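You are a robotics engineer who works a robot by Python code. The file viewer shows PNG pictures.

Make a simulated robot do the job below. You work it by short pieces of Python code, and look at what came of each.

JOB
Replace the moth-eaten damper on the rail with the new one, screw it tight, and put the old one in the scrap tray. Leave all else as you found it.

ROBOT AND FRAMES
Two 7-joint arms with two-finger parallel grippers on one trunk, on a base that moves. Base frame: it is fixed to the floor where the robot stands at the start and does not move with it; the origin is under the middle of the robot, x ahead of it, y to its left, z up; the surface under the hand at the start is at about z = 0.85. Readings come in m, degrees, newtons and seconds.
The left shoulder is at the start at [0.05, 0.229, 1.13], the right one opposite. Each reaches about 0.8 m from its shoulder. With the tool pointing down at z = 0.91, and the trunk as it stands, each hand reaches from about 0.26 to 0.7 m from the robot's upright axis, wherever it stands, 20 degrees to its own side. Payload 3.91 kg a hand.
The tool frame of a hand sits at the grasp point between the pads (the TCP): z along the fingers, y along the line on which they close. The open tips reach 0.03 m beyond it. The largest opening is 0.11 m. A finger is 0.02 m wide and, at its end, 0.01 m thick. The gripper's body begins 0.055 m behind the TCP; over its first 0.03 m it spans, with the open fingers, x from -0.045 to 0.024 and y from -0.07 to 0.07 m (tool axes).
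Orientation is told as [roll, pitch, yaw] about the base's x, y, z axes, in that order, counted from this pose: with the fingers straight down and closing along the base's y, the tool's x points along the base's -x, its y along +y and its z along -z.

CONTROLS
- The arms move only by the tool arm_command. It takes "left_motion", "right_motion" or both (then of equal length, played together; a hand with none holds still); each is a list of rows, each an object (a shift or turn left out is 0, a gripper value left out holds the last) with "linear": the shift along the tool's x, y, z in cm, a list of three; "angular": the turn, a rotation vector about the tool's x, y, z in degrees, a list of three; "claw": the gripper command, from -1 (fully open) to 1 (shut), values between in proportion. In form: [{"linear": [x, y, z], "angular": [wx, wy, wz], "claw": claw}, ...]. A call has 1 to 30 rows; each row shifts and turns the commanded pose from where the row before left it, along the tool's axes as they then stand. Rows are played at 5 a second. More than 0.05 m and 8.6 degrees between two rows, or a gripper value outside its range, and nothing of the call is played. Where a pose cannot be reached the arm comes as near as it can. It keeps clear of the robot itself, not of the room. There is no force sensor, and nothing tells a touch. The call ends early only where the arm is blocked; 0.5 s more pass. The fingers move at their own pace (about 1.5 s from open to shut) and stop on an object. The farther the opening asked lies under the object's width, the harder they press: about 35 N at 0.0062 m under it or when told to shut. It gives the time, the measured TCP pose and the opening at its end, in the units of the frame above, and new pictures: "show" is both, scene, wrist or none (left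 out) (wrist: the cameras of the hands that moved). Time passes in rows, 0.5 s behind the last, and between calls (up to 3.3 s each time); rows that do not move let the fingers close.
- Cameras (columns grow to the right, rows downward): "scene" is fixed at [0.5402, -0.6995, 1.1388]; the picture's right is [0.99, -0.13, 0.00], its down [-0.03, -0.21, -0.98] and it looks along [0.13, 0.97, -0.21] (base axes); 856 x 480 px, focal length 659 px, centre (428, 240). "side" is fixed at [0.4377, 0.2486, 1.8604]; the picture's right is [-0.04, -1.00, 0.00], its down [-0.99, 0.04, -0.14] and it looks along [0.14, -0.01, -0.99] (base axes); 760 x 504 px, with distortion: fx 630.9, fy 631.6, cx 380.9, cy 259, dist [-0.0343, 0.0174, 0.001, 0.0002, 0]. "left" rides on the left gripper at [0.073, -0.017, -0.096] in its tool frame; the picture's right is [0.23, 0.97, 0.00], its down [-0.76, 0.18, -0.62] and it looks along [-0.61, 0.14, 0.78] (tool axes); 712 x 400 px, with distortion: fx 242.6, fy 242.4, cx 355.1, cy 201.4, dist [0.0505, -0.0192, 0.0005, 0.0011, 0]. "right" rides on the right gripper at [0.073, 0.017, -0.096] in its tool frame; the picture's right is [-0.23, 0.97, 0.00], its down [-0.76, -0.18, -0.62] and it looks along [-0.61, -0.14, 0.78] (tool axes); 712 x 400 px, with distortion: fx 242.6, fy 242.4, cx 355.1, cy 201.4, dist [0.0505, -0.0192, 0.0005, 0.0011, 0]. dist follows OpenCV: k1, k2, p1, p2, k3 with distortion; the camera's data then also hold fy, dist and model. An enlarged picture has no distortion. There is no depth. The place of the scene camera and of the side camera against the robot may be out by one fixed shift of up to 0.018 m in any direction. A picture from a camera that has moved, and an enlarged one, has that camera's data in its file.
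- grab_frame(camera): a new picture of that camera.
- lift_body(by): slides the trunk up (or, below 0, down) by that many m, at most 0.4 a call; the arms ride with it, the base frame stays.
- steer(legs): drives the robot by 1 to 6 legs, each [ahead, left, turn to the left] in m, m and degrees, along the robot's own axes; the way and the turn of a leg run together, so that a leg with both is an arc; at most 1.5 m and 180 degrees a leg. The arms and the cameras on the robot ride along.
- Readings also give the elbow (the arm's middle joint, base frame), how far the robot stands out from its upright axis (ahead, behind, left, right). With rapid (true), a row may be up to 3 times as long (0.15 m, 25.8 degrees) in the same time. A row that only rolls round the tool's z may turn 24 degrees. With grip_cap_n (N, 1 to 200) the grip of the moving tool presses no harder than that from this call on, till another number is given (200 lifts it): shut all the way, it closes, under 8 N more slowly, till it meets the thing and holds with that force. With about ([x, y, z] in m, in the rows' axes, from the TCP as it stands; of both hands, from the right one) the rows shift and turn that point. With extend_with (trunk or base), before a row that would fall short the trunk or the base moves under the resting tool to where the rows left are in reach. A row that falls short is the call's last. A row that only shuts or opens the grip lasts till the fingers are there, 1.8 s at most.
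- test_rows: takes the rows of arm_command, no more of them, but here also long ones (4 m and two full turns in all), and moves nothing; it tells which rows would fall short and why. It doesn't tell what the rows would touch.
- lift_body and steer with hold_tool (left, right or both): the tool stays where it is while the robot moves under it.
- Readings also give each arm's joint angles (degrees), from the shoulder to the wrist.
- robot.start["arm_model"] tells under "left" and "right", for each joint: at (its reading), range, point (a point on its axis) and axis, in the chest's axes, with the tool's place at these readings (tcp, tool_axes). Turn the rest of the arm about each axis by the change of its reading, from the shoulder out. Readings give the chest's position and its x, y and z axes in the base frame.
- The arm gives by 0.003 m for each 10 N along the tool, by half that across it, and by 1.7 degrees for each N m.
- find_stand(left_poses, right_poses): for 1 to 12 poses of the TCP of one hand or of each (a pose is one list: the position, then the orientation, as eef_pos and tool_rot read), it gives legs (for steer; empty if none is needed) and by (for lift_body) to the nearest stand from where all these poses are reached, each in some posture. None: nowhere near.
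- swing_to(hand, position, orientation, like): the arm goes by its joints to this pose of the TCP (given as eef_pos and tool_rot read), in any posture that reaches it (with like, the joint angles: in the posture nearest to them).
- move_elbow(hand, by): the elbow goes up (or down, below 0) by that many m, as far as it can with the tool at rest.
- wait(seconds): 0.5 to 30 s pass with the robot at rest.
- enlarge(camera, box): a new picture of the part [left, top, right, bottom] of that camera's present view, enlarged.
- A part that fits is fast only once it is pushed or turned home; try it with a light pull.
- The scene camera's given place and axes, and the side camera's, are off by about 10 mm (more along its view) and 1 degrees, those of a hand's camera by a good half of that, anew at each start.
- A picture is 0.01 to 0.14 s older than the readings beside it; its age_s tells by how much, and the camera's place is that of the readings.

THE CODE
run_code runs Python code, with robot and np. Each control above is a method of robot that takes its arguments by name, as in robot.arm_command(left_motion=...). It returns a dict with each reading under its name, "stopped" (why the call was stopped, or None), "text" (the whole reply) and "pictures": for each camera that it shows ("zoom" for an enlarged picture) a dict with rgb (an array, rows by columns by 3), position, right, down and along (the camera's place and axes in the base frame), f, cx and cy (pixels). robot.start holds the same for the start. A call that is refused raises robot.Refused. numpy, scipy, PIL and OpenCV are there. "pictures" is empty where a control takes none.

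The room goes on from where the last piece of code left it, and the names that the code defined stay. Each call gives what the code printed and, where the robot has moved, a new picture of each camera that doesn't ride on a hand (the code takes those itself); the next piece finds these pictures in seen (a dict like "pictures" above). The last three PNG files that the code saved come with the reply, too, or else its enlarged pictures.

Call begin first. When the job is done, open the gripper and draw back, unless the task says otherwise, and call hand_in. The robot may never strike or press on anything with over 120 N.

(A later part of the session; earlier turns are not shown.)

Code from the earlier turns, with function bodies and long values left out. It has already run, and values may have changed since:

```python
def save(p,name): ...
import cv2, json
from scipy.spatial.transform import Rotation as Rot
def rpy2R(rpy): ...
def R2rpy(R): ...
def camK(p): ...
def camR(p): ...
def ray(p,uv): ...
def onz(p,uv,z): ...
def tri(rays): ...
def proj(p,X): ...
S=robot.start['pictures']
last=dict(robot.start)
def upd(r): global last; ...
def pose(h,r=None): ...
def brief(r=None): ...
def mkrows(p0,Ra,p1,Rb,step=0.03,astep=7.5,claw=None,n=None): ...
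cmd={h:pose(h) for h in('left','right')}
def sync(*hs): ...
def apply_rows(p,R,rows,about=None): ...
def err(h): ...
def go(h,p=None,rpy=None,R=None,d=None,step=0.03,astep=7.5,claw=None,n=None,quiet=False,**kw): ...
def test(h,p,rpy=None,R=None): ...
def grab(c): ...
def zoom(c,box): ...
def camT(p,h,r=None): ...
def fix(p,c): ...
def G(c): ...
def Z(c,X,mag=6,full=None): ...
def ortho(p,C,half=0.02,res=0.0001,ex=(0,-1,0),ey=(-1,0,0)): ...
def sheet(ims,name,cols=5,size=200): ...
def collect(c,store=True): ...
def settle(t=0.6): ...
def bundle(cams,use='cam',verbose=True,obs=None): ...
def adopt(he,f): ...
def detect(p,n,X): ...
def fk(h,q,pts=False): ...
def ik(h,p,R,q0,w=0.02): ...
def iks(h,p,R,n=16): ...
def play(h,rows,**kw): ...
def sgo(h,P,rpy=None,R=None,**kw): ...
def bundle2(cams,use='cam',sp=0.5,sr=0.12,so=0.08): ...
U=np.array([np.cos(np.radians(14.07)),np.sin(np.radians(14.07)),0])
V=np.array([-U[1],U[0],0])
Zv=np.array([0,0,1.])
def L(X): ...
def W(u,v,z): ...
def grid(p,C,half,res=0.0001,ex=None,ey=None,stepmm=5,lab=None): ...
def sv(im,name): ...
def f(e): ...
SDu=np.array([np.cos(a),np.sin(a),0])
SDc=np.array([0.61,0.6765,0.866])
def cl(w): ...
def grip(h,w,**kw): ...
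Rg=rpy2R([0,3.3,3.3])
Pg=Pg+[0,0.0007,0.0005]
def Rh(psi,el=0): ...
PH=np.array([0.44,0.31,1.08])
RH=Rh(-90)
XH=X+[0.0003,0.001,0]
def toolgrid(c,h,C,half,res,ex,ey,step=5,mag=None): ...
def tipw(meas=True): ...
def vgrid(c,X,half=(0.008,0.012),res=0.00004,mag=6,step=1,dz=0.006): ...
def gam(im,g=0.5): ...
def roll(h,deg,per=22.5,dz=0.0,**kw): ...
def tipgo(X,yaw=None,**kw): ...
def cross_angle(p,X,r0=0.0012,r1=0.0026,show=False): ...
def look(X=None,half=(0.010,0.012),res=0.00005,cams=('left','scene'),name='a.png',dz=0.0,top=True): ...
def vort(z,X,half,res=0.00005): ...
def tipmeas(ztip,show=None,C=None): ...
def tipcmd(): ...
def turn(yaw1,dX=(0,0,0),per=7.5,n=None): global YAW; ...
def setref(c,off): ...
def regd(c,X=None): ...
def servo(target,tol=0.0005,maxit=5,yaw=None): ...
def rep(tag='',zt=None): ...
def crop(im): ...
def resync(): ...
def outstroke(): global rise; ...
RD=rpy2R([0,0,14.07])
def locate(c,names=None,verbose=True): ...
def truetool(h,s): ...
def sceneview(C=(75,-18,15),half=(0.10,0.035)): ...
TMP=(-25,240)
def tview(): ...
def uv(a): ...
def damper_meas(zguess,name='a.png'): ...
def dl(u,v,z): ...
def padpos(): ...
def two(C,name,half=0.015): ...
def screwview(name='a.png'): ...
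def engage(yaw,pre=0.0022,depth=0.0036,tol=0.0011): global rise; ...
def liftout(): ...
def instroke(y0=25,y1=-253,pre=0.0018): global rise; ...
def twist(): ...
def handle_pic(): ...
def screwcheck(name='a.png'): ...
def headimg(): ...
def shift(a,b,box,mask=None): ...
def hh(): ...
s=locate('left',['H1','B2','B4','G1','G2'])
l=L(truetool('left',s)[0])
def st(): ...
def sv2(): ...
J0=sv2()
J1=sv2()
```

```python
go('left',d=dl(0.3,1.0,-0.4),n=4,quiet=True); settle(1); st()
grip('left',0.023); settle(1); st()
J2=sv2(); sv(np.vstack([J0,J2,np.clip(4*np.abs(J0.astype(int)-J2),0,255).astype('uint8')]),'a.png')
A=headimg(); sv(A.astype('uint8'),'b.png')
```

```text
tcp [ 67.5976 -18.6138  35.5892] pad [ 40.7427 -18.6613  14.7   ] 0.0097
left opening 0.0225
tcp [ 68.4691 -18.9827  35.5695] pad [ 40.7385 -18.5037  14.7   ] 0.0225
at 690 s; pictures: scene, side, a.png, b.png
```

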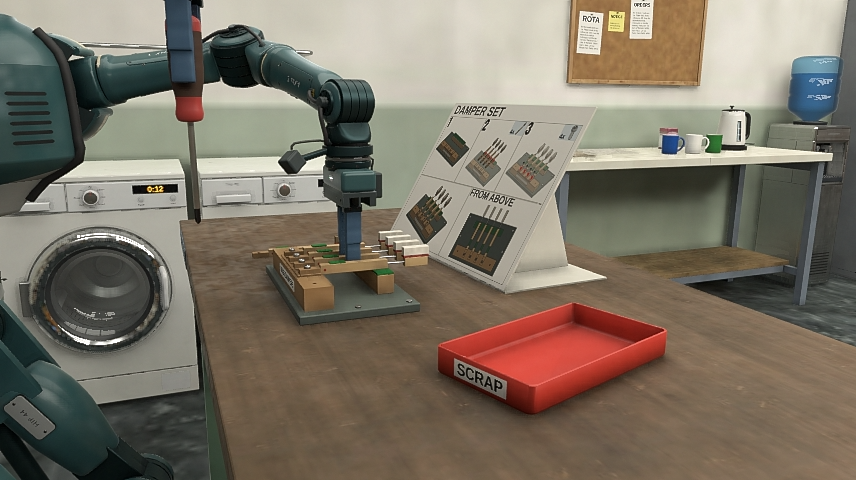

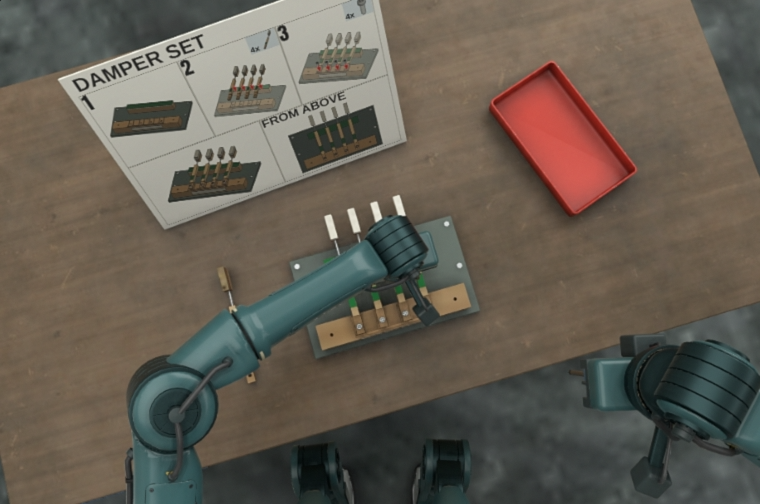

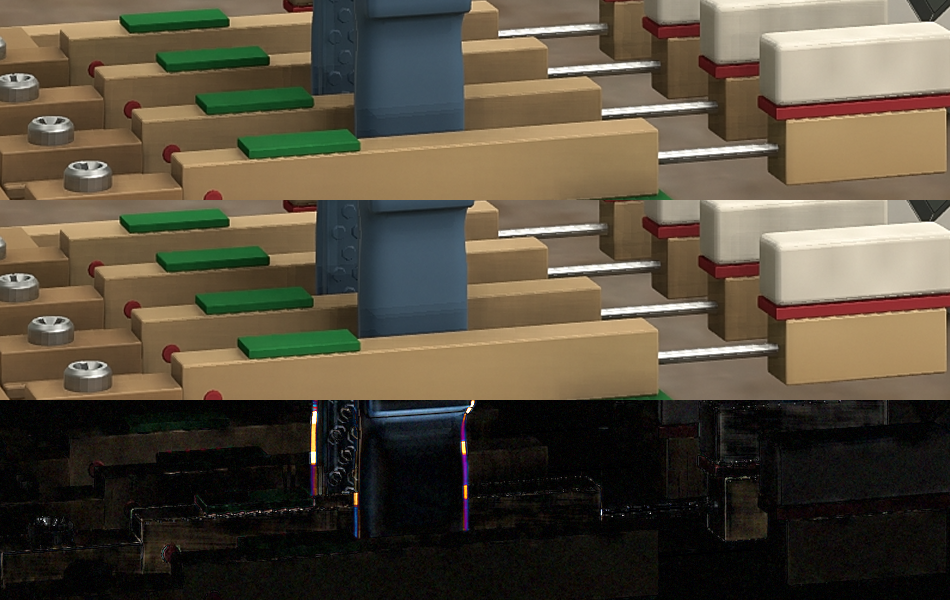

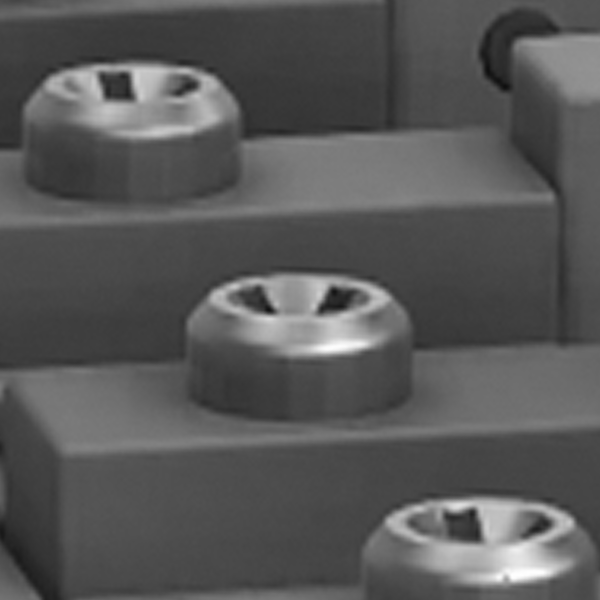

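```python
go('left',d=dl(0,0,20),step=0.005,quiet=True); go('left',d=dl(0,0,60),step=0.015,quiet=True)
sgo('left',W(TMP[0]+72,TMP[1],110),R=RD); settle()
z=Z('side',W(80,-18,13),3.3); sv(grid(z,W(80,-18,13),(0.05,0.10),0.0002,stepmm=10),'a.png')
im,back=ortho(Z('side',W(70,-18,13),4.5),W(70,-18,13),(0.045,0.05),0.00005,-V,-U)
g=im.astype('f')[...,0]
for u in(24,60,80,105):
    r=int(999.5-(u-70)*20); p=g[r-20:r+20].mean(0); d=np.gradient(cv2.GaussianBlur(p[None],(0,0),2)[0]); out=[]
    for v0 in(18,-18,-54):
        c=int(899.5-(v0+18)*20); a=c-160+np.argmax(d[c-160:c-40]); b=c+40+np.argmin(d[c+40:c+160]); out.append(round(-((a+b)/2-899.5)/20-18,2))
    print(u,out)
```

```text
left at [0.4691, 0.4786, 1.0009] [-0.3, -0.2, 13.8] err [ 2.8 -0.5 -1.4] [-0.2 -0.3 -0.3] open 0.0225 q [120.7, 46.8, -117.4, 107.4, -71.6, 80.1, -112.2]
24 [np.float64(17.98), np.float64(-18.45), np.float64(-54.02)]
60 [np.float64(17.95), np.float64(-18.42), np.float64(-53.95)]
80 [np.float64(17.95), np.float64(-18.5), np.float64(-53.98)]
105 [np.float64(17.98), np.float64(-18.42), np.float64(-53.95)]
at 695 s; pictures: scene, side, a.png
```

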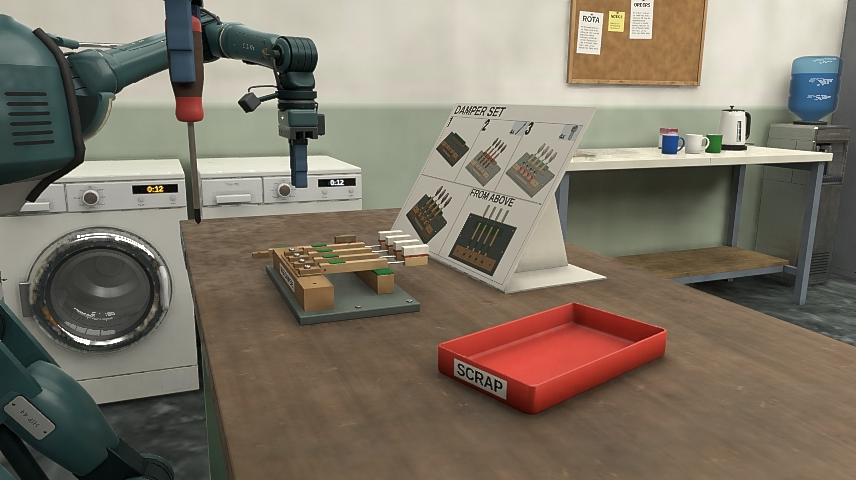

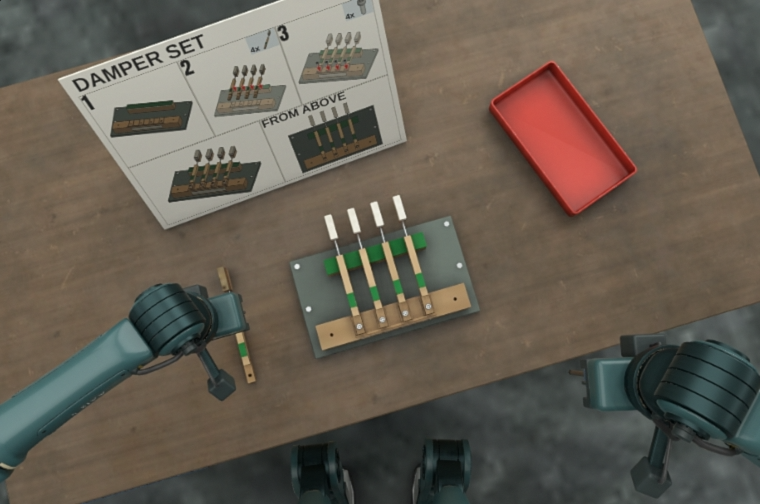

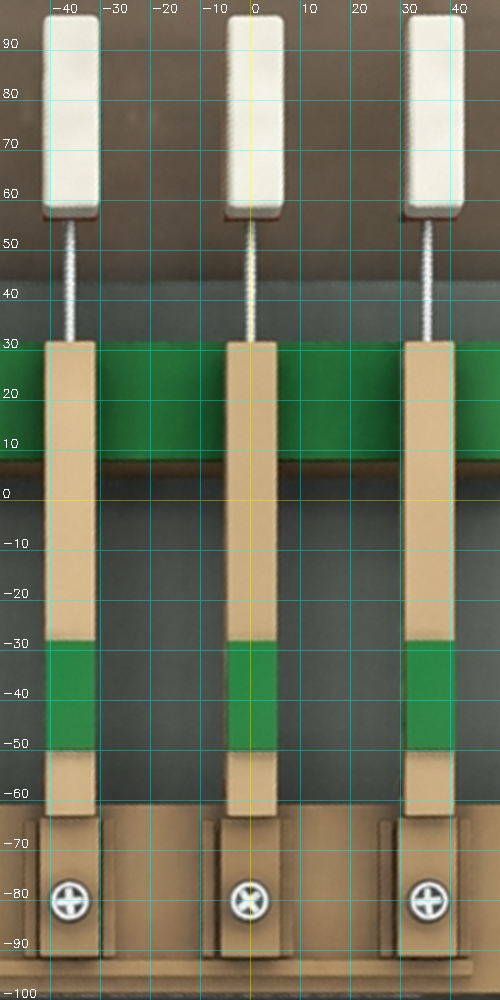

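```python
cmd['left']=(cmd['left'][0]+[0.0025,0.0003,-0.0012],cmd['left'][1])
cmd['right']=(cmd['right'][0]+[0.0008,0.0033,-0.0018],rpy2R([0,0,0.3]))
grip('left',0.06,grip_cap_n=200)
sgo('left',[0.47,0.45,1.08],[0,0,14.07])
sgo('left',PH+[0,0.10,0],R=RH,astep=7)
sgo('right',[0.41,0.12,1.15],[0,0,5])
sgo('right',XH+[0,0,0.0505],[0,0,13]); settle()
sgo('left',PH+[0,0.045,0],R=RH,step=0.015); settle(1)
zc=Z('scene',XH+[0,0,-0.015],2.8); sv(grid(zc,XH,(0.06,0.13),0.00025,(1,0,0),-Zv,10),'a.png')
save(G('left'),'b.png')
```

```text
left opening 0.0596
left at [0.4708, 0.4475, 1.0807] [-0.2, -0.2, 13.9] err [ 0.8 -2.5  0.7] [-0.1 -0.2 -0.2] open 0.0596 q [126.6, 40.8, -112.0, 101.3, -63.1, 88.1, -111.2]
left at [0.4415, 0.4097, 1.0797] [42.5, 89.9, 132.4] err [ 1.5 -0.3 -0.3] [ 0.1  0.1 -0.1] open 0.0596 q [95.0, 70.0, -104.8, 111.1, 6.6, 49.7, -103.2]
right at [0.411, 0.1202, 1.1512] [0.2, 0.1, 5.0] err [1.  0.2 1.2] [ 0.2  0.1 -0. ] open 0.0289 q [125.4, 39.4, -93.5, 105.0, -58.2, 100.8, -117.2]
right at [0.4433, 0.2914, 1.1329] [0.2, 0.1, 12.7] err [3.  1.9 2.4] [ 0.2  0.1 -0.3] open 0.0289 q [120.2, 8.8, -92.6, 82.7, -60.5, 95.6, -118.1]
left at [0.4409, 0.3545, 1.0783] [-20.2, 89.9, 69.9] err [ 0.9 -0.5 -1.7] [ 0.1 -0.   0.1] open 0.0596 q [92.3, 63.1, -102.0, 113.8, 8.2, 40.1, -104.8]
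at 706 s; pictures: scene, side, a.png, b.png
```

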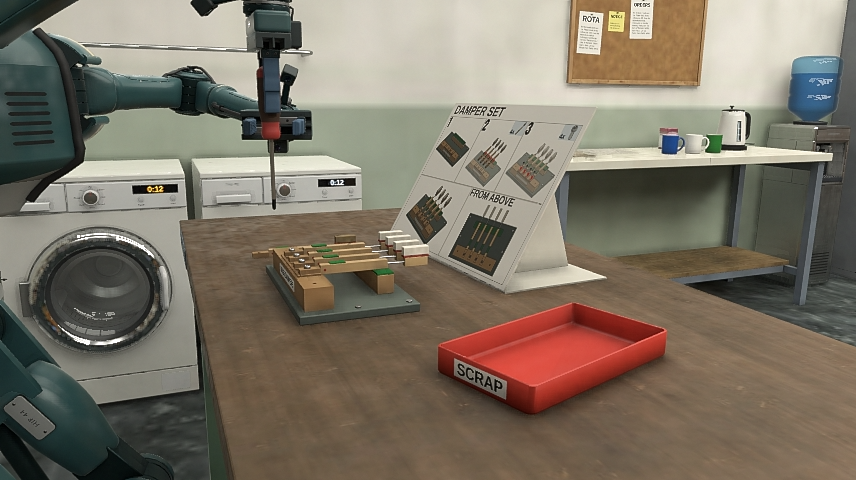

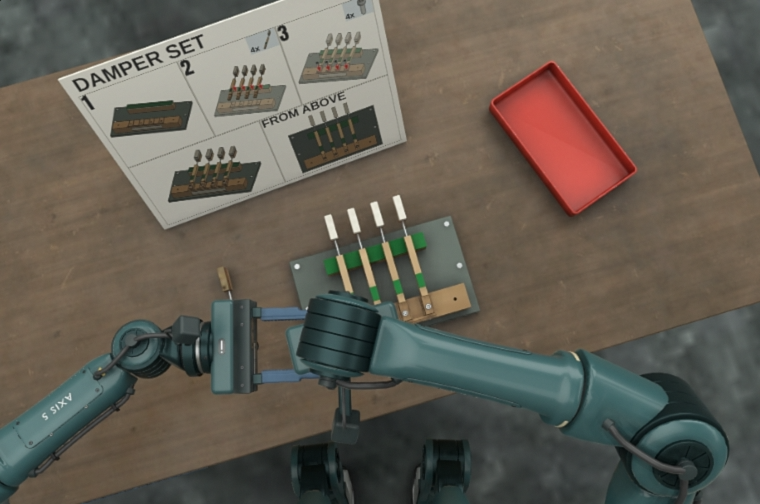

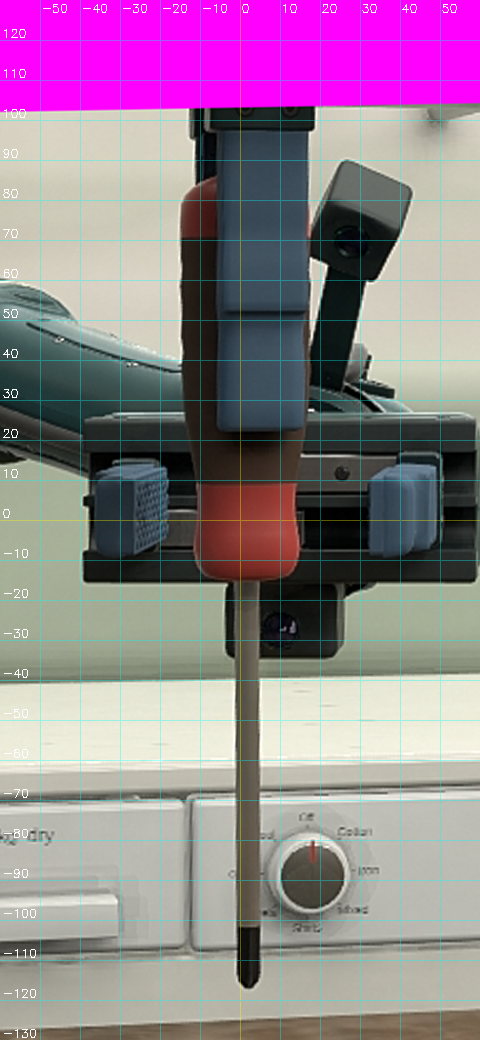

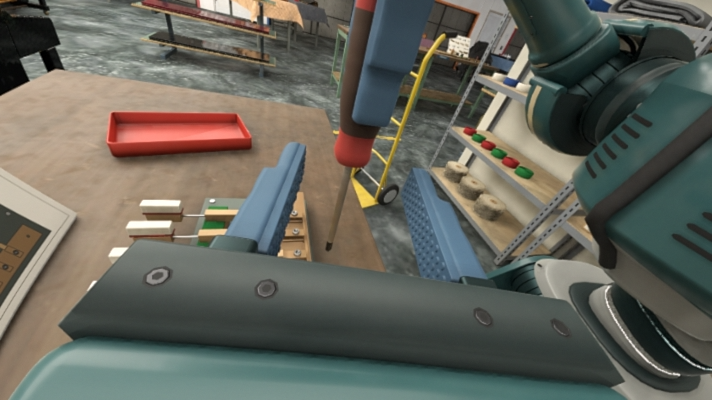

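```python
go('right',d=[-0.0015,-0.0022,-0.003],n=3)
go('left',PH+[-0.0005,0,0],R=RH,step=0.012); settle()
grip('left',0.0); settle(); print(err('left'),err('right'))
zc=Z('scene',XH+[0,0,-0.015],2.8); i0=grid(zc,XH,(0.05,0.13),0.0003,(1,0,0),-Zv,10)
if 0.023<last['left_opening']<0.029:
    grip('right',0.06); settle()
    go('right',d=[0,0,0.088],step=0.015)
    sgo('right',[0.41,0.10,1.215],[0,0,5]); settle()
zc=Z('scene',XH+[0,0,-0.015],2.8); i1=grid(zc,XH,(0.05,0.13),0.0003,(1,0,0),-Zv,10)
sv(np.hstack([i0,i1]),'a.png'); save(G('left'),'b.png')
sv(grid(Z('side',XH,6),XH+[0,0,0.07],(0.06,0.04),0.0002,(0,-1,0),(-1,0,0),10),'c.png')
```

```text
right at [0.4412, 0.287, 1.129] [0.2, 0.0, 12.7] err [ 2.4 -0.3  1.5] [ 0.2  0.  -0.3] open 0.0289 q [120.0, 9.7, -92.6, 84.2, -60.6, 95.1, -117.5]
left at [0.4403, 0.3072, 1.0815] [-1.9, 89.8, 88.1] err [ 0.8 -2.8  1.5] [ 0.2 -0.  -0. ] open 0.0596 q [90.1, 56.1, -100.0, 114.5, 10.1, 32.5, -106.8]
left opening 0.0266
(array([ 0.6, -2.8,  1.9]), array([ 0.0853, -0.0522, -0.1   ])) (array([ 2.9, -0.2,  1.2]), array([ 0.195 ,  0.0445, -0.3   ]))
right opening 0.0602
right at [0.4424, 0.2896, 1.2176] [0.2, 0.0, 12.7] err [3.6 2.3 2.1] [ 0.2  0.  -0.3] open 0.0602 q [125.7, 5.8, -87.7, 71.0, -57.1, 105.7, -122.1]
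right at [0.4111, 0.1032, 1.2165] [0.4, 0.0, 5.2] err [1.1 3.2 1.5] [0.4 0.  0.2] open 0.0602 q [135.0, 38.4, -97.1, 96.6, -51.8, 106.0, -123.5]
at 716 s; pictures: scene, side, a.png, b.png, c.png
```

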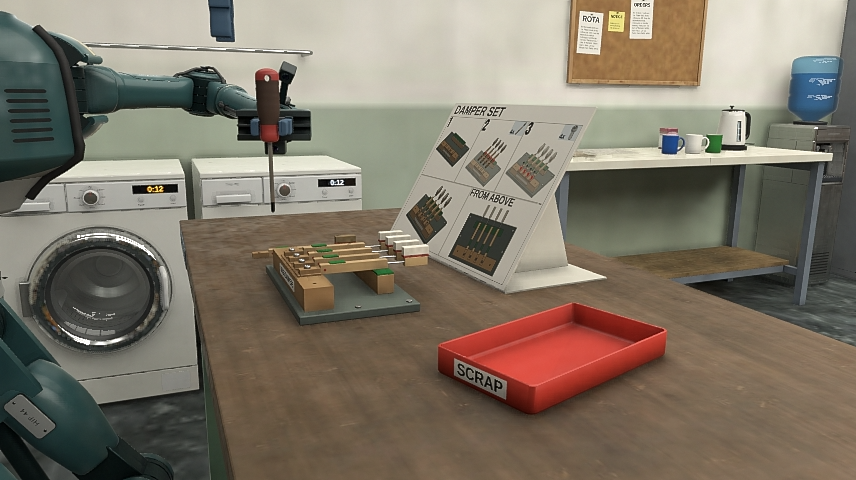

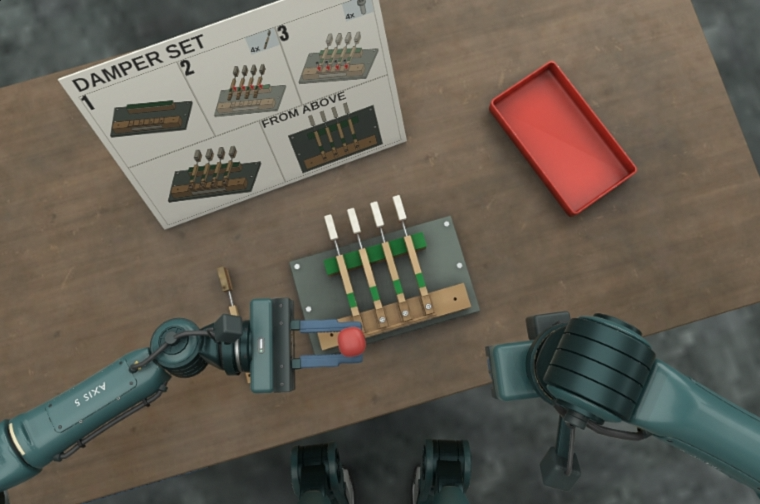

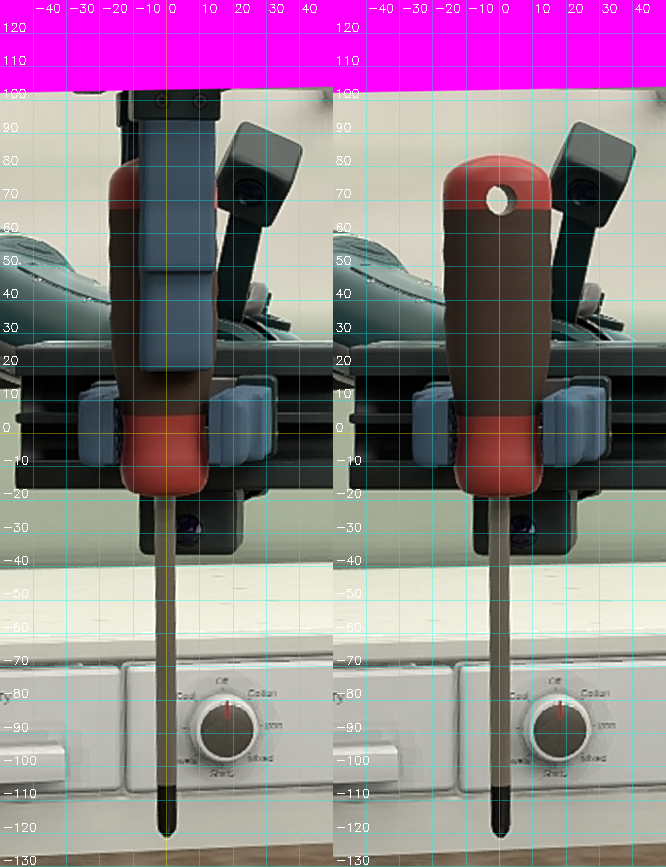

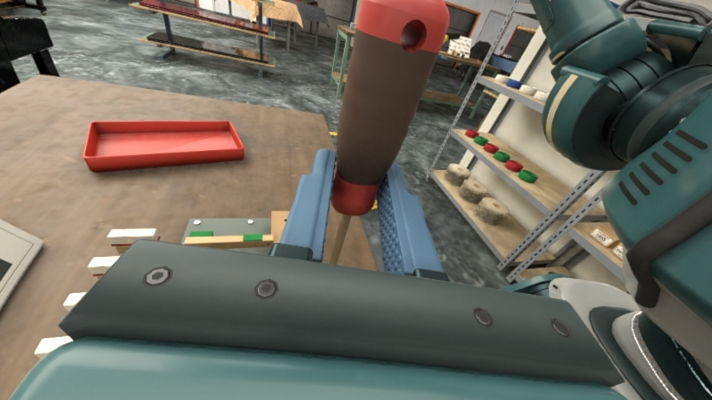

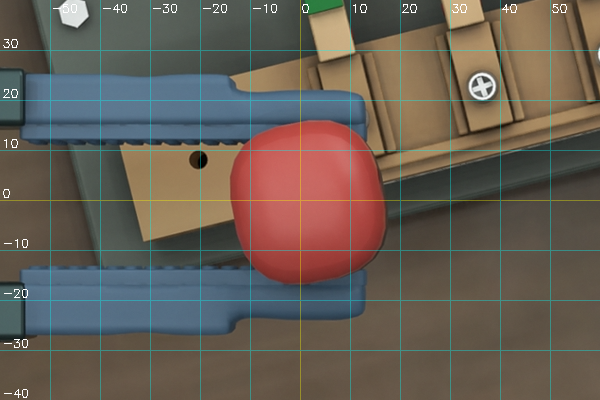

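```python
sgo('left',[0.48,0.55,1.08],[0,0,0],astep=6)
Pb=Pg-0.003*SDu
sgo('left',Pb+[-0.03,0,0.09],R=Rg)
sgo('left',Pb+[0,0,0.012],R=Rg,step=0.012); settle(1)
def sdview(): 
    zc=Z('scene',SDc,6); return grid(zc,SDc,(0.12,0.04),0.0002,SDu,-Zv,10)
sv(sdview(),'a.png'); save(G('left'),'b.png')
```

```text
left at [0.4803, 0.5491, 1.0809] [0.2, 0.0, 0.0] err [ 0.3 -0.9  0.9] [ 0.2  0.  -0. ] open 0.0266 q [126.6, 53.5, -113.7, 99.0, -68.5, 93.6, -138.4]
left at [0.5654, 0.6757, 0.9722] [-0.1, 3.2, 3.3] err [-0.8 -1.  -1.8] [-0.1 -0.1  0. ] open 0.0266 q [109.8, 50.9, -118.7, 67.8, -72.7, 86.0, -164.0]
left at [0.5966, 0.6771, 0.8955] [0.0, 3.2, 3.3] err [ 0.4  0.4 -0.5] [ 0.  -0.1 -0. ] open 0.0266 q [97.7, 43.9, -117.3, 55.0, -71.9, 78.7, -169.2]
at 725 s; pictures: scene, side, a.png, b.png
```

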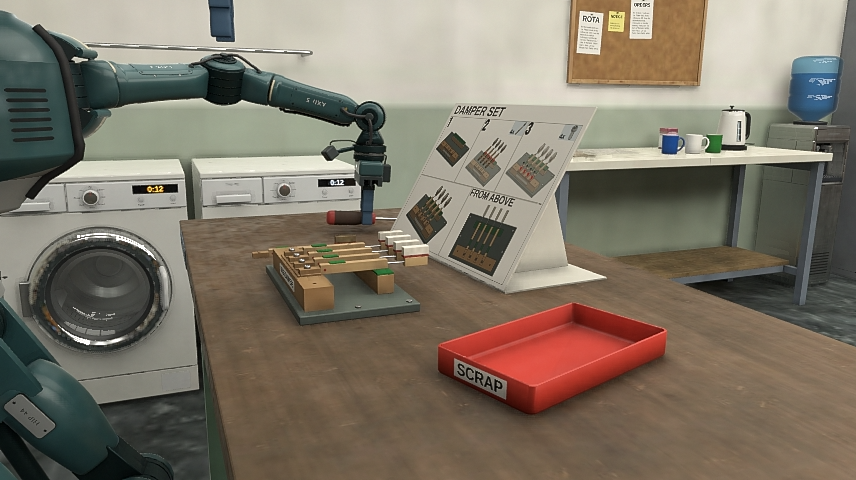

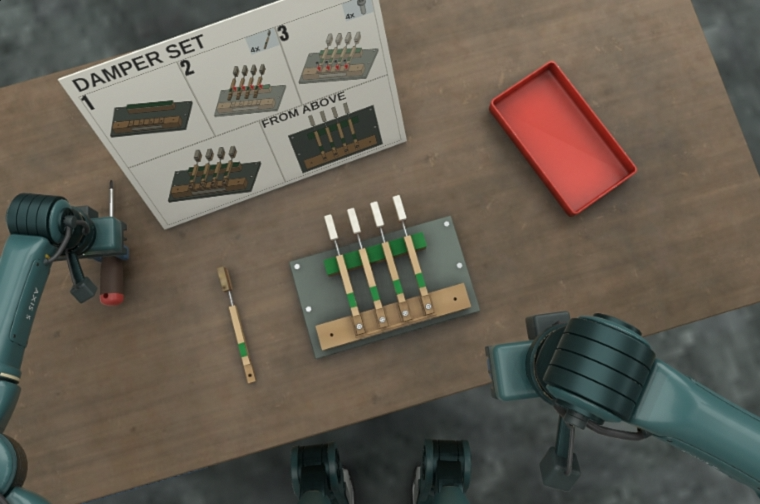

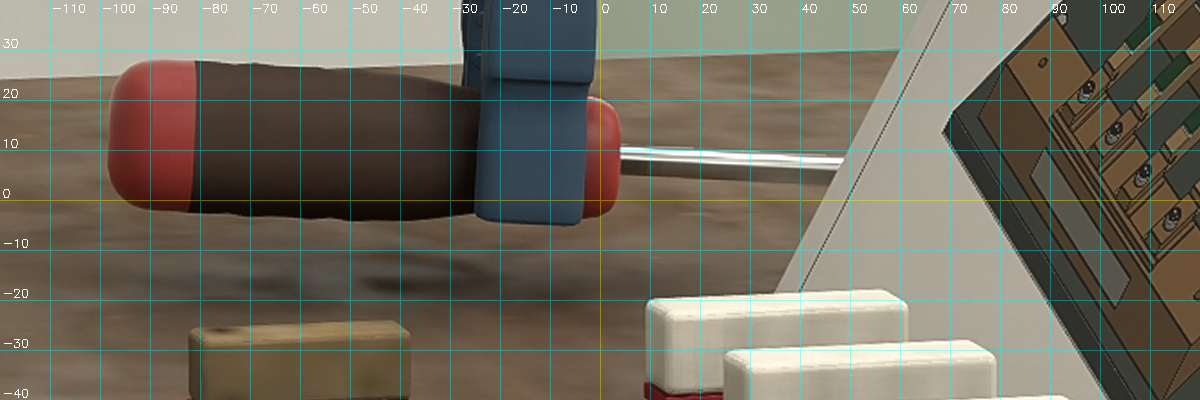

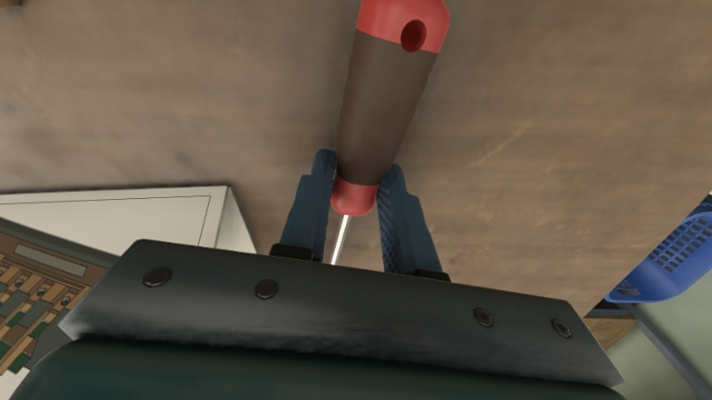

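```python
go('left',d=[0,0,-0.013],n=8); settle(); i0=sdview()
grip('left',0.034); settle(); grip('left',0.056); settle()
go('left',d=[0,0,0.03],step=0.006); go('left',d=[-0.03,0,0.07],step=0.02); settle(); i1=sdview()
sv(np.vstack([i0,i1]),'a.png')
for nm,(P,y) in {'tmp':(W(TMP[0]+72,TMP[1],-8),14.07)}.items(): print(robot.find_stand(right_poses=[[*P,0,0,y]])['text'])
for uv_ in [(553,62),(490,105),(573,214),(636,170)]: print('tray',onz(G('side'),uv_,.885))
```

```text
left at [0.5965, 0.6764, 0.884] [0.1, 3.2, 3.3] err [ 0.3 -0.3  1. ] [ 0.1 -0.1 -0. ] open 0.0266 q [96.3, 43.7, -117.2, 54.6, -72.0, 77.5, -169.4]
left opening 0.0337
left opening 0.0558
left at [0.5949, 0.6764, 0.9142] [0.1, 3.3, 3.3] err [-1.3 -0.3  1.2] [ 0.1  0.  -0. ] open 0.0558 q [100.3, 43.9, -118.8, 55.4, -70.7, 80.0, -169.3]
left at [0.5632, 0.6755, 0.986] [0.1, 3.2, 3.3] err [-3.  -1.2  3. ] [ 0.1 -0.1 -0. ] open 0.0558 q [110.6, 51.0, -117.8, 67.6, -73.0, 87.4, -164.0]
legs: [[0.075, 0.075, 0.0]]
by: 0.0
tray [ 0.8844 -0.042   0.885 ]
tray [0.814  0.0659 0.885 ]
tray [ 0.6301 -0.0536  0.885 ]
tray [ 0.698  -0.1604  0.885 ]
at 733 s; pictures: scene, side, a.png
```

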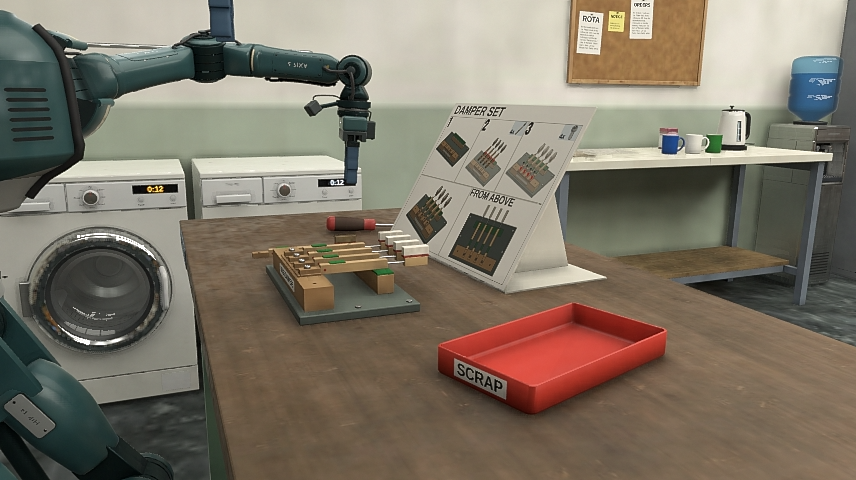

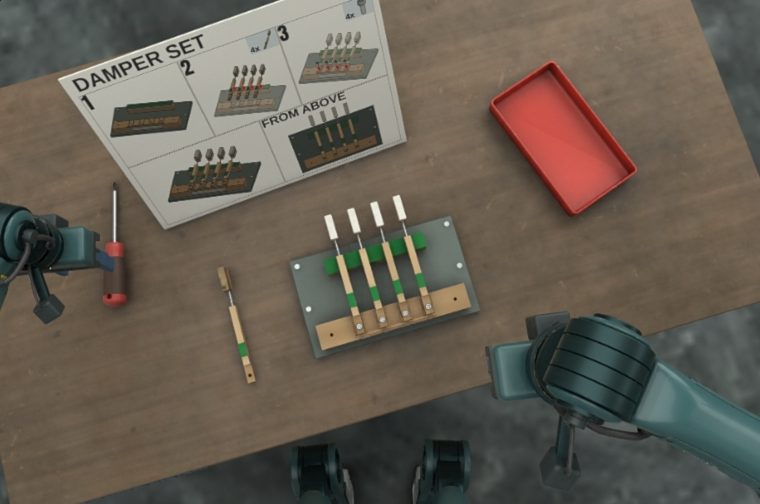

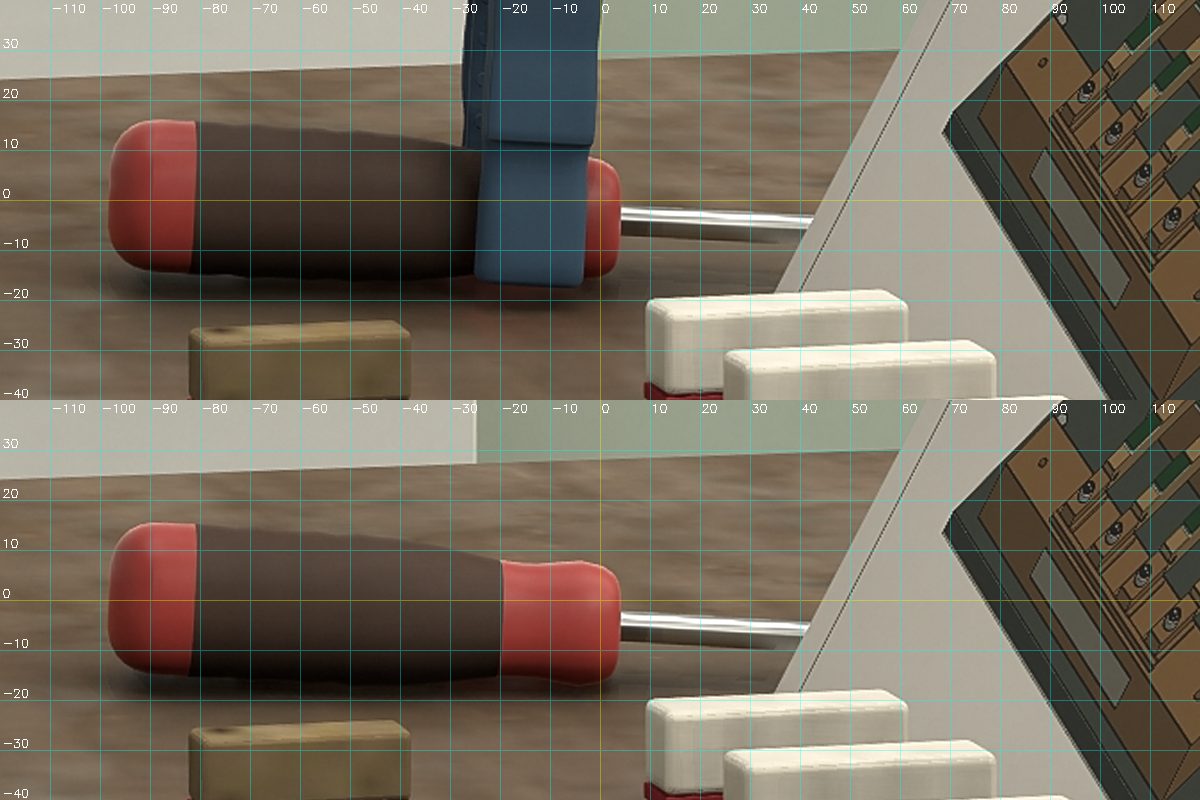

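```python
cmd['left']=(pose('left')[0],cmd['left'][1]); cmd['right']=(pose('right')[0],rpy2R([0,0,5]))
grip('left',0.028)
sgo('left',W(TMP[0]+73,TMP[1],90),R=RD)
sgo('left',W(TMP[0]+73,TMP[1],18),R=RD,step=0.015); settle(1)
Cg=W(TMP[0]+41,TMP[1],-27.3); X,_,a=detect(Z('left',Cg,5),'G',Cg); pt,_=truetool('left',np.zeros(3)); print(L(X),a,L(pt))
d=L(X)+[32,0,0]-L(pt); d[2]=-8.3-L(pt)[2]; print(d)
go('left',d=dl(*d),step=0.006); settle()
grip('left',0.0,grip_cap_n=20); settle(1)
go('left',d=[0,0,0.02],step=0.005); go('left',d=[0,0,0.12],step=0.02); settle()
save(G('left'),'a.png')
sgo('right',[0.33,-0.02,1.12],[0,0,-60]); settle(); pr=G('right'); save(pr,'b.png')
print(robot.find_stand(left_poses=[[0.749,-0.053,0.888,0,0,32.7],[0.749,-0.053,1.0,0,0,32.7]])['text'])
```

```text
left opening 0.0275
left at [0.4709, 0.4793, 0.9828] [0.2, -0.1, 14.2] err [ 3.7 -0.   0.5] [ 0.2 -0.   0.1] open 0.0275 q [117.9, 46.8, -118.3, 107.6, -74.1, 77.9, -111.3]
left at [0.4689, 0.4782, 0.9092] [0.1, 0.0, 14.2] err [ 1.7 -1.1 -1.1] [0.1 0.  0.1] open 0.0275 q [109.3, 46.1, -121.2, 108.0, -81.9, 70.1, -108.9]
[ 16.8168 239.5003 -27.3   ] 212.88 [ 48.8433 239.6314  16.5351]
[ -0.0265  -0.1311 -24.8351]
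left at [0.47, 0.4789, 0.8848] [0.1, 0.0, 14.2] err [ 2.7 -0.3 -0.7] [0.1 0.  0.1] open 0.0275 q [107.3, 45.0, -123.4, 107.1, -83.8, 66.7, -108.6]
left opening 0.0089
left at [0.4681, 0.4774, 0.9064] [0.1, 0.0, 14.2] err [ 0.8 -1.8  0.9] [0.1 0.  0.1] open 0.0089 q [109.5, 45.7, -121.9, 108.0, -81.9, 69.3, -108.9]
left at [0.4703, 0.4781, 1.0253] [0.1, 0.0, 14.2] err [ 3.  -1.1 -0.2] [0.1 0.  0.1] open 0.0089 q [121.2, 46.8, -114.6, 105.9, -70.1, 83.7, -112.4]
right at [0.3305, -0.0222, 1.1182] [-0.1, 0.1, -60.1] err [ 0.5 -2.2 -1.8] [ 0.   0.1 -0.1] open 0.0602 q [143.3, 71.3, -110.5, 126.2, -58.5, 104.6, -63.9]
legs: [[0.225, -0.375, 0.0]]
by: 0.0
at 749 s; pictures: scene, side, a.png, b.png
```

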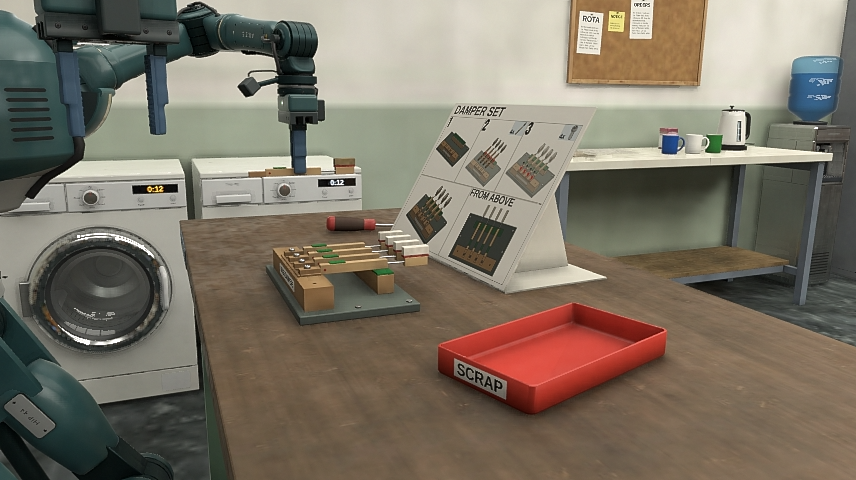

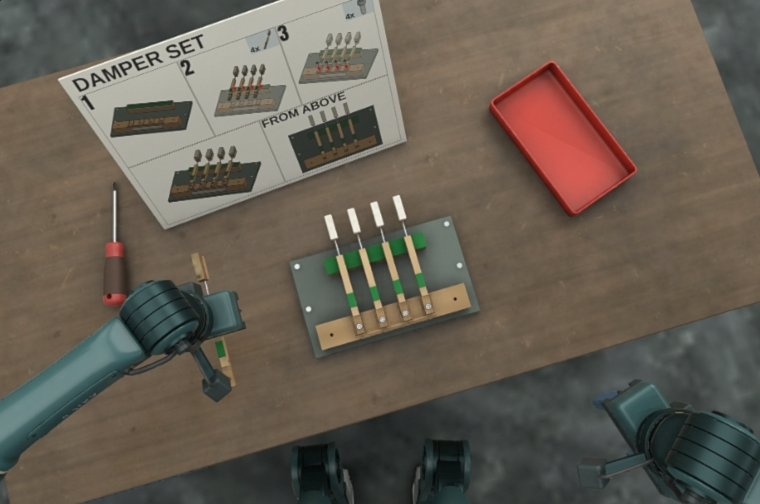

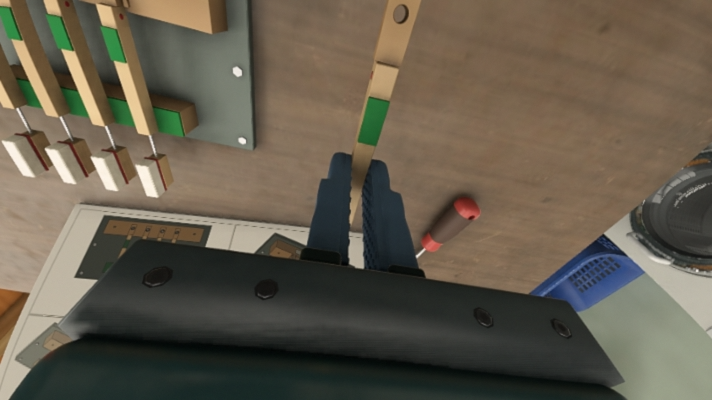

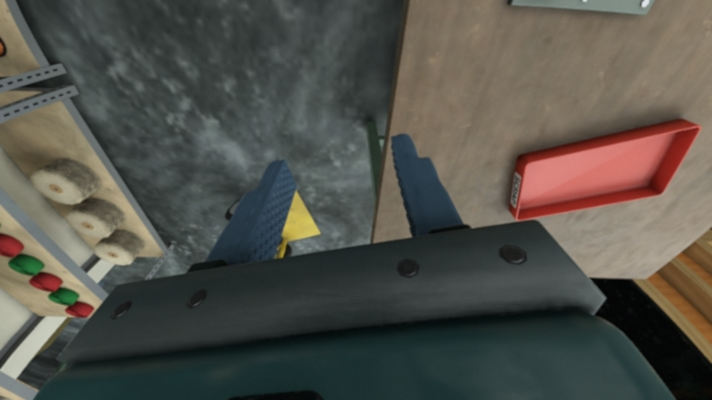

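```python
for n,uv_,z in [('truck plate a',(297,191),0),('truck plate b',(320,235),0),('shelf near',(78,92),0.15),('shelf far',(167,250),0.15),('leg',(372,121),0)]: print(n,onz(pr,uv_,z))
print(last['stands out'],last['right_elbow'],last['left_elbow'])
sv_last=dict(last)
for x,y,hd in[(0.16,-0.18,0),(0.14,-0.15,-8),(0.16,-0.12,0),(0.13,-0.10,-12)]:
    Rz=Rot.from_euler('z',hd,degrees=True).as_matrix()
    last['chest position']=[x,y,1.13]; last['chest axes']=Rz.T.tolist()
    print((x,y,hd),[ (np.round(r[0]),round(r[1],2)) for r in [ik('left',np.array([0.749,-0.053,z]),rpy2R([0,0,32.7]),[105,30,-115,60,-70,80,-130],0.005) for z in(0.888,1.0)]],'knees',[np.round(L(np.array([x,y,0])+Rz@[0.24,s*0.17,0])[0]) for s in(1,-1)])
last.update(sv_last)
print('table edge u',L(onz(G('side'),(500,375),0.85)),L(onz(G('side'),(250,447),0.85)))
```

```text
truck plate a [ 0.2427 -0.9052  0.    ]
truck plate b [ 0.4605 -1.2499  0.    ]
shelf near [-0.6582 -0.549   0.15  ]
shelf far [-0.4751 -1.5058  0.15  ]
leg [ 0.5386 -0.3569  0.    ]
[0.488, 0.295, 0.512, 0.583] [0.159, -0.2508, 1.2252] [0.2774, 0.7055, 1.2432]
(0.16, -0.18, 0) [(array([  97.,   15., -116.,   59.,  -71.,   73., -108.]), np.float64(0.0)), (array([ 108.,   16., -113.,   59.,  -66.,   84., -109.]), np.float64(0.0))] knees [np.float64(-136.0), np.float64(-219.0)]
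(0.14, -0.15, -8) [(array([  98.,   22., -118.,   62.,  -71.,   72., -105.]), np.float64(0.0)), (array([ 109.,   23., -115.,   61.,  -66.,   84., -106.]), np.float64(0.0))] knees [np.float64(-136.0), np.float64(-264.0)]
(0.16, -0.12, 0) [(array([  96.,    7., -116.,   52.,  -70.,   74., -106.]), np.float64(0.0)), (array([ 106.,    7., -112.,   52.,  -65.,   85., -107.]), np.float64(0.0))] knees [np.float64(-122.0), np.float64(-204.0)]
(0.13, -0.1, -12) [(array([  98.,   20., -118.,   59.,  -70.,   73., -101.]), np.float64(0.0)), (array([ 108.,   21., -115.,   59.,  -66.,   84., -103.]), np.float64(0.0))] knees [np.float64(-130.0), np.float64(-279.0)]
table edge u [-131.7412 -136.2159  -42.3109] [-128.9498  268.3844  -42.3109]
at 749 s; pictures: none, as the robot has not moved
```

```python
sgo('right',[0.37,0.13,1.13],[0,0,0])
r=upd(robot.steer(legs=[[0.097,-0.416,0],[0,0,-8]])); sync(); print(r['text'])
save(G('left'),'a.png')
```

```text
right at [0.3719, 0.1252, 1.1308] [-0.1, -0.2, 0.1] err [ 1.9 -4.8  0.8] [-0.1 -0.2  0.1] open 0.0602 q [132.5, 41.4, -101.1, 116.0, -54.3, 92.6, -107.8]
clock: 755.9
left_eef_pos: [0.5939, 0.0066, 1.0255]
left_tool_rot: [0.0, 0.2, 6.0]
left_opening: 0.0089
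left_joint angles: [122.1, 46.4, -116.0, 105.9, -69.6, 82.8, -112.6]
left_elbow: [0.4339, 0.2599, 1.2461]
right_eef_pos: [0.4451, -0.3285, 1.1326]
right_tool_rot: [0.0, -0.4, -8.3]
right_opening: 0.0602
right_joint angles: [132.5, 41.5, -101.1, 116.0, -54.4, 92.5, -107.7]
right_elbow: [0.3005, -0.5908, 1.296]
trunk travel left (down, up): [-0.353, 0.15]
robot x, y, heading: [0.1214, -0.1409, -8.1]
stands out: [0.488, 0.295, 0.512, 0.483]
chest position: [0.1287, -0.1417, 1.1324]
chest axes: [[0.9897, -0.1432, 0.0], [0.1432, 0.9897, -0.0003], [0.0001, 0.0003, 1.0]]
at 756 s; pictures: scene, side, a.png
```

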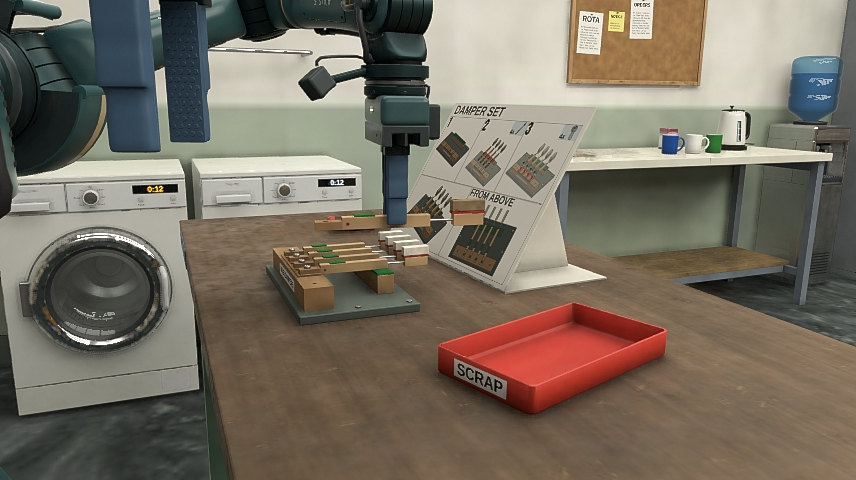

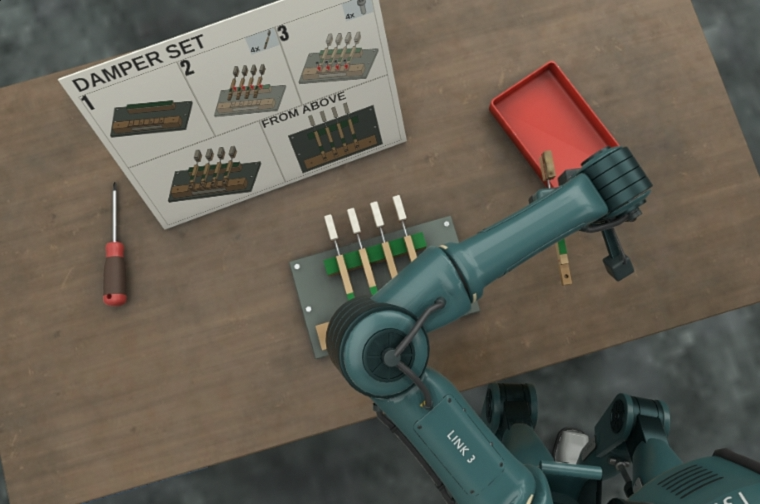

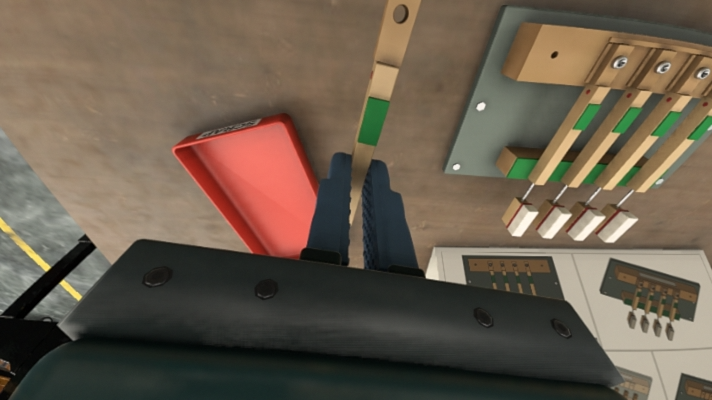

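```python
ps=fix(S['side'],'side'); pc=fix(S['scene'],'scene')
cs=[tri([ray(ps,a),ray(pc,b)]) for a,b in [((553,61),(668,329)),((488,105),(574,302)),((573,215),(436,345)),((637,170),(533,392))]]
for c in cs: print(c)
TC=np.mean([c[0] for c in cs],0); ax=(cs[0][0]+cs[1][0]-cs[2][0]-cs[3][0]); aT=np.degrees(np.arctan2(ax[1],ax[0])); print(TC,aT,np.linalg.norm(ax)/2)
Ut,Vt=uv(aT); PT=TC-0.008*Ut
cmd['left']=(cmd['left'][0],rpy2R([0,0,6.0]))
sgo('left',[PT[0],PT[1],1.0],[0,0,aT],step=0.02)
sgo('left',[PT[0],PT[1],0.925],[0,0,aT],step=0.012); settle()
save(G('left'),'a.png'); save(Z('scene',TC,3),'b.png')
```

```text
(array([ 0.8885, -0.0435,  0.8819]), [np.float64(0.0008567645087869775), np.float64(0.0008567645087869481)])
(array([0.8198, 0.0671, 0.879 ]), [np.float64(0.003139744952425033), np.float64(0.003139744952425051)])
(array([ 0.63  , -0.0552,  0.8796]), [np.float64(0.0004387686753519661), np.float64(0.00043876867535185167)])
(array([ 0.7002, -0.1657,  0.8762]), [np.float64(0.0002502440579587709), np.float64(0.0002502440579589896)])
[ 0.7596 -0.0493  0.8792] 32.88967834857129 0.22515644416162645
left at [0.753, -0.0523, 0.9998] [-0.2, 0.1, 32.8] err [ 0.1  1.4 -0.2] [-0.2 -0.  -0.1] open 0.0089 q [106.9, 19.3, -115.2, 54.7, -65.5, 83.9, -108.4]
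left at [0.7518, -0.0532, 0.9242] [-0.2, 0.1, 32.8] err [-1.1  0.5 -0.8] [-0.2 -0.  -0.1] open 0.0089 q [99.9, 19.6, -116.4, 56.0, -68.8, 76.6, -107.3]
at 761 s; pictures: scene, side, a.png, b.png
```

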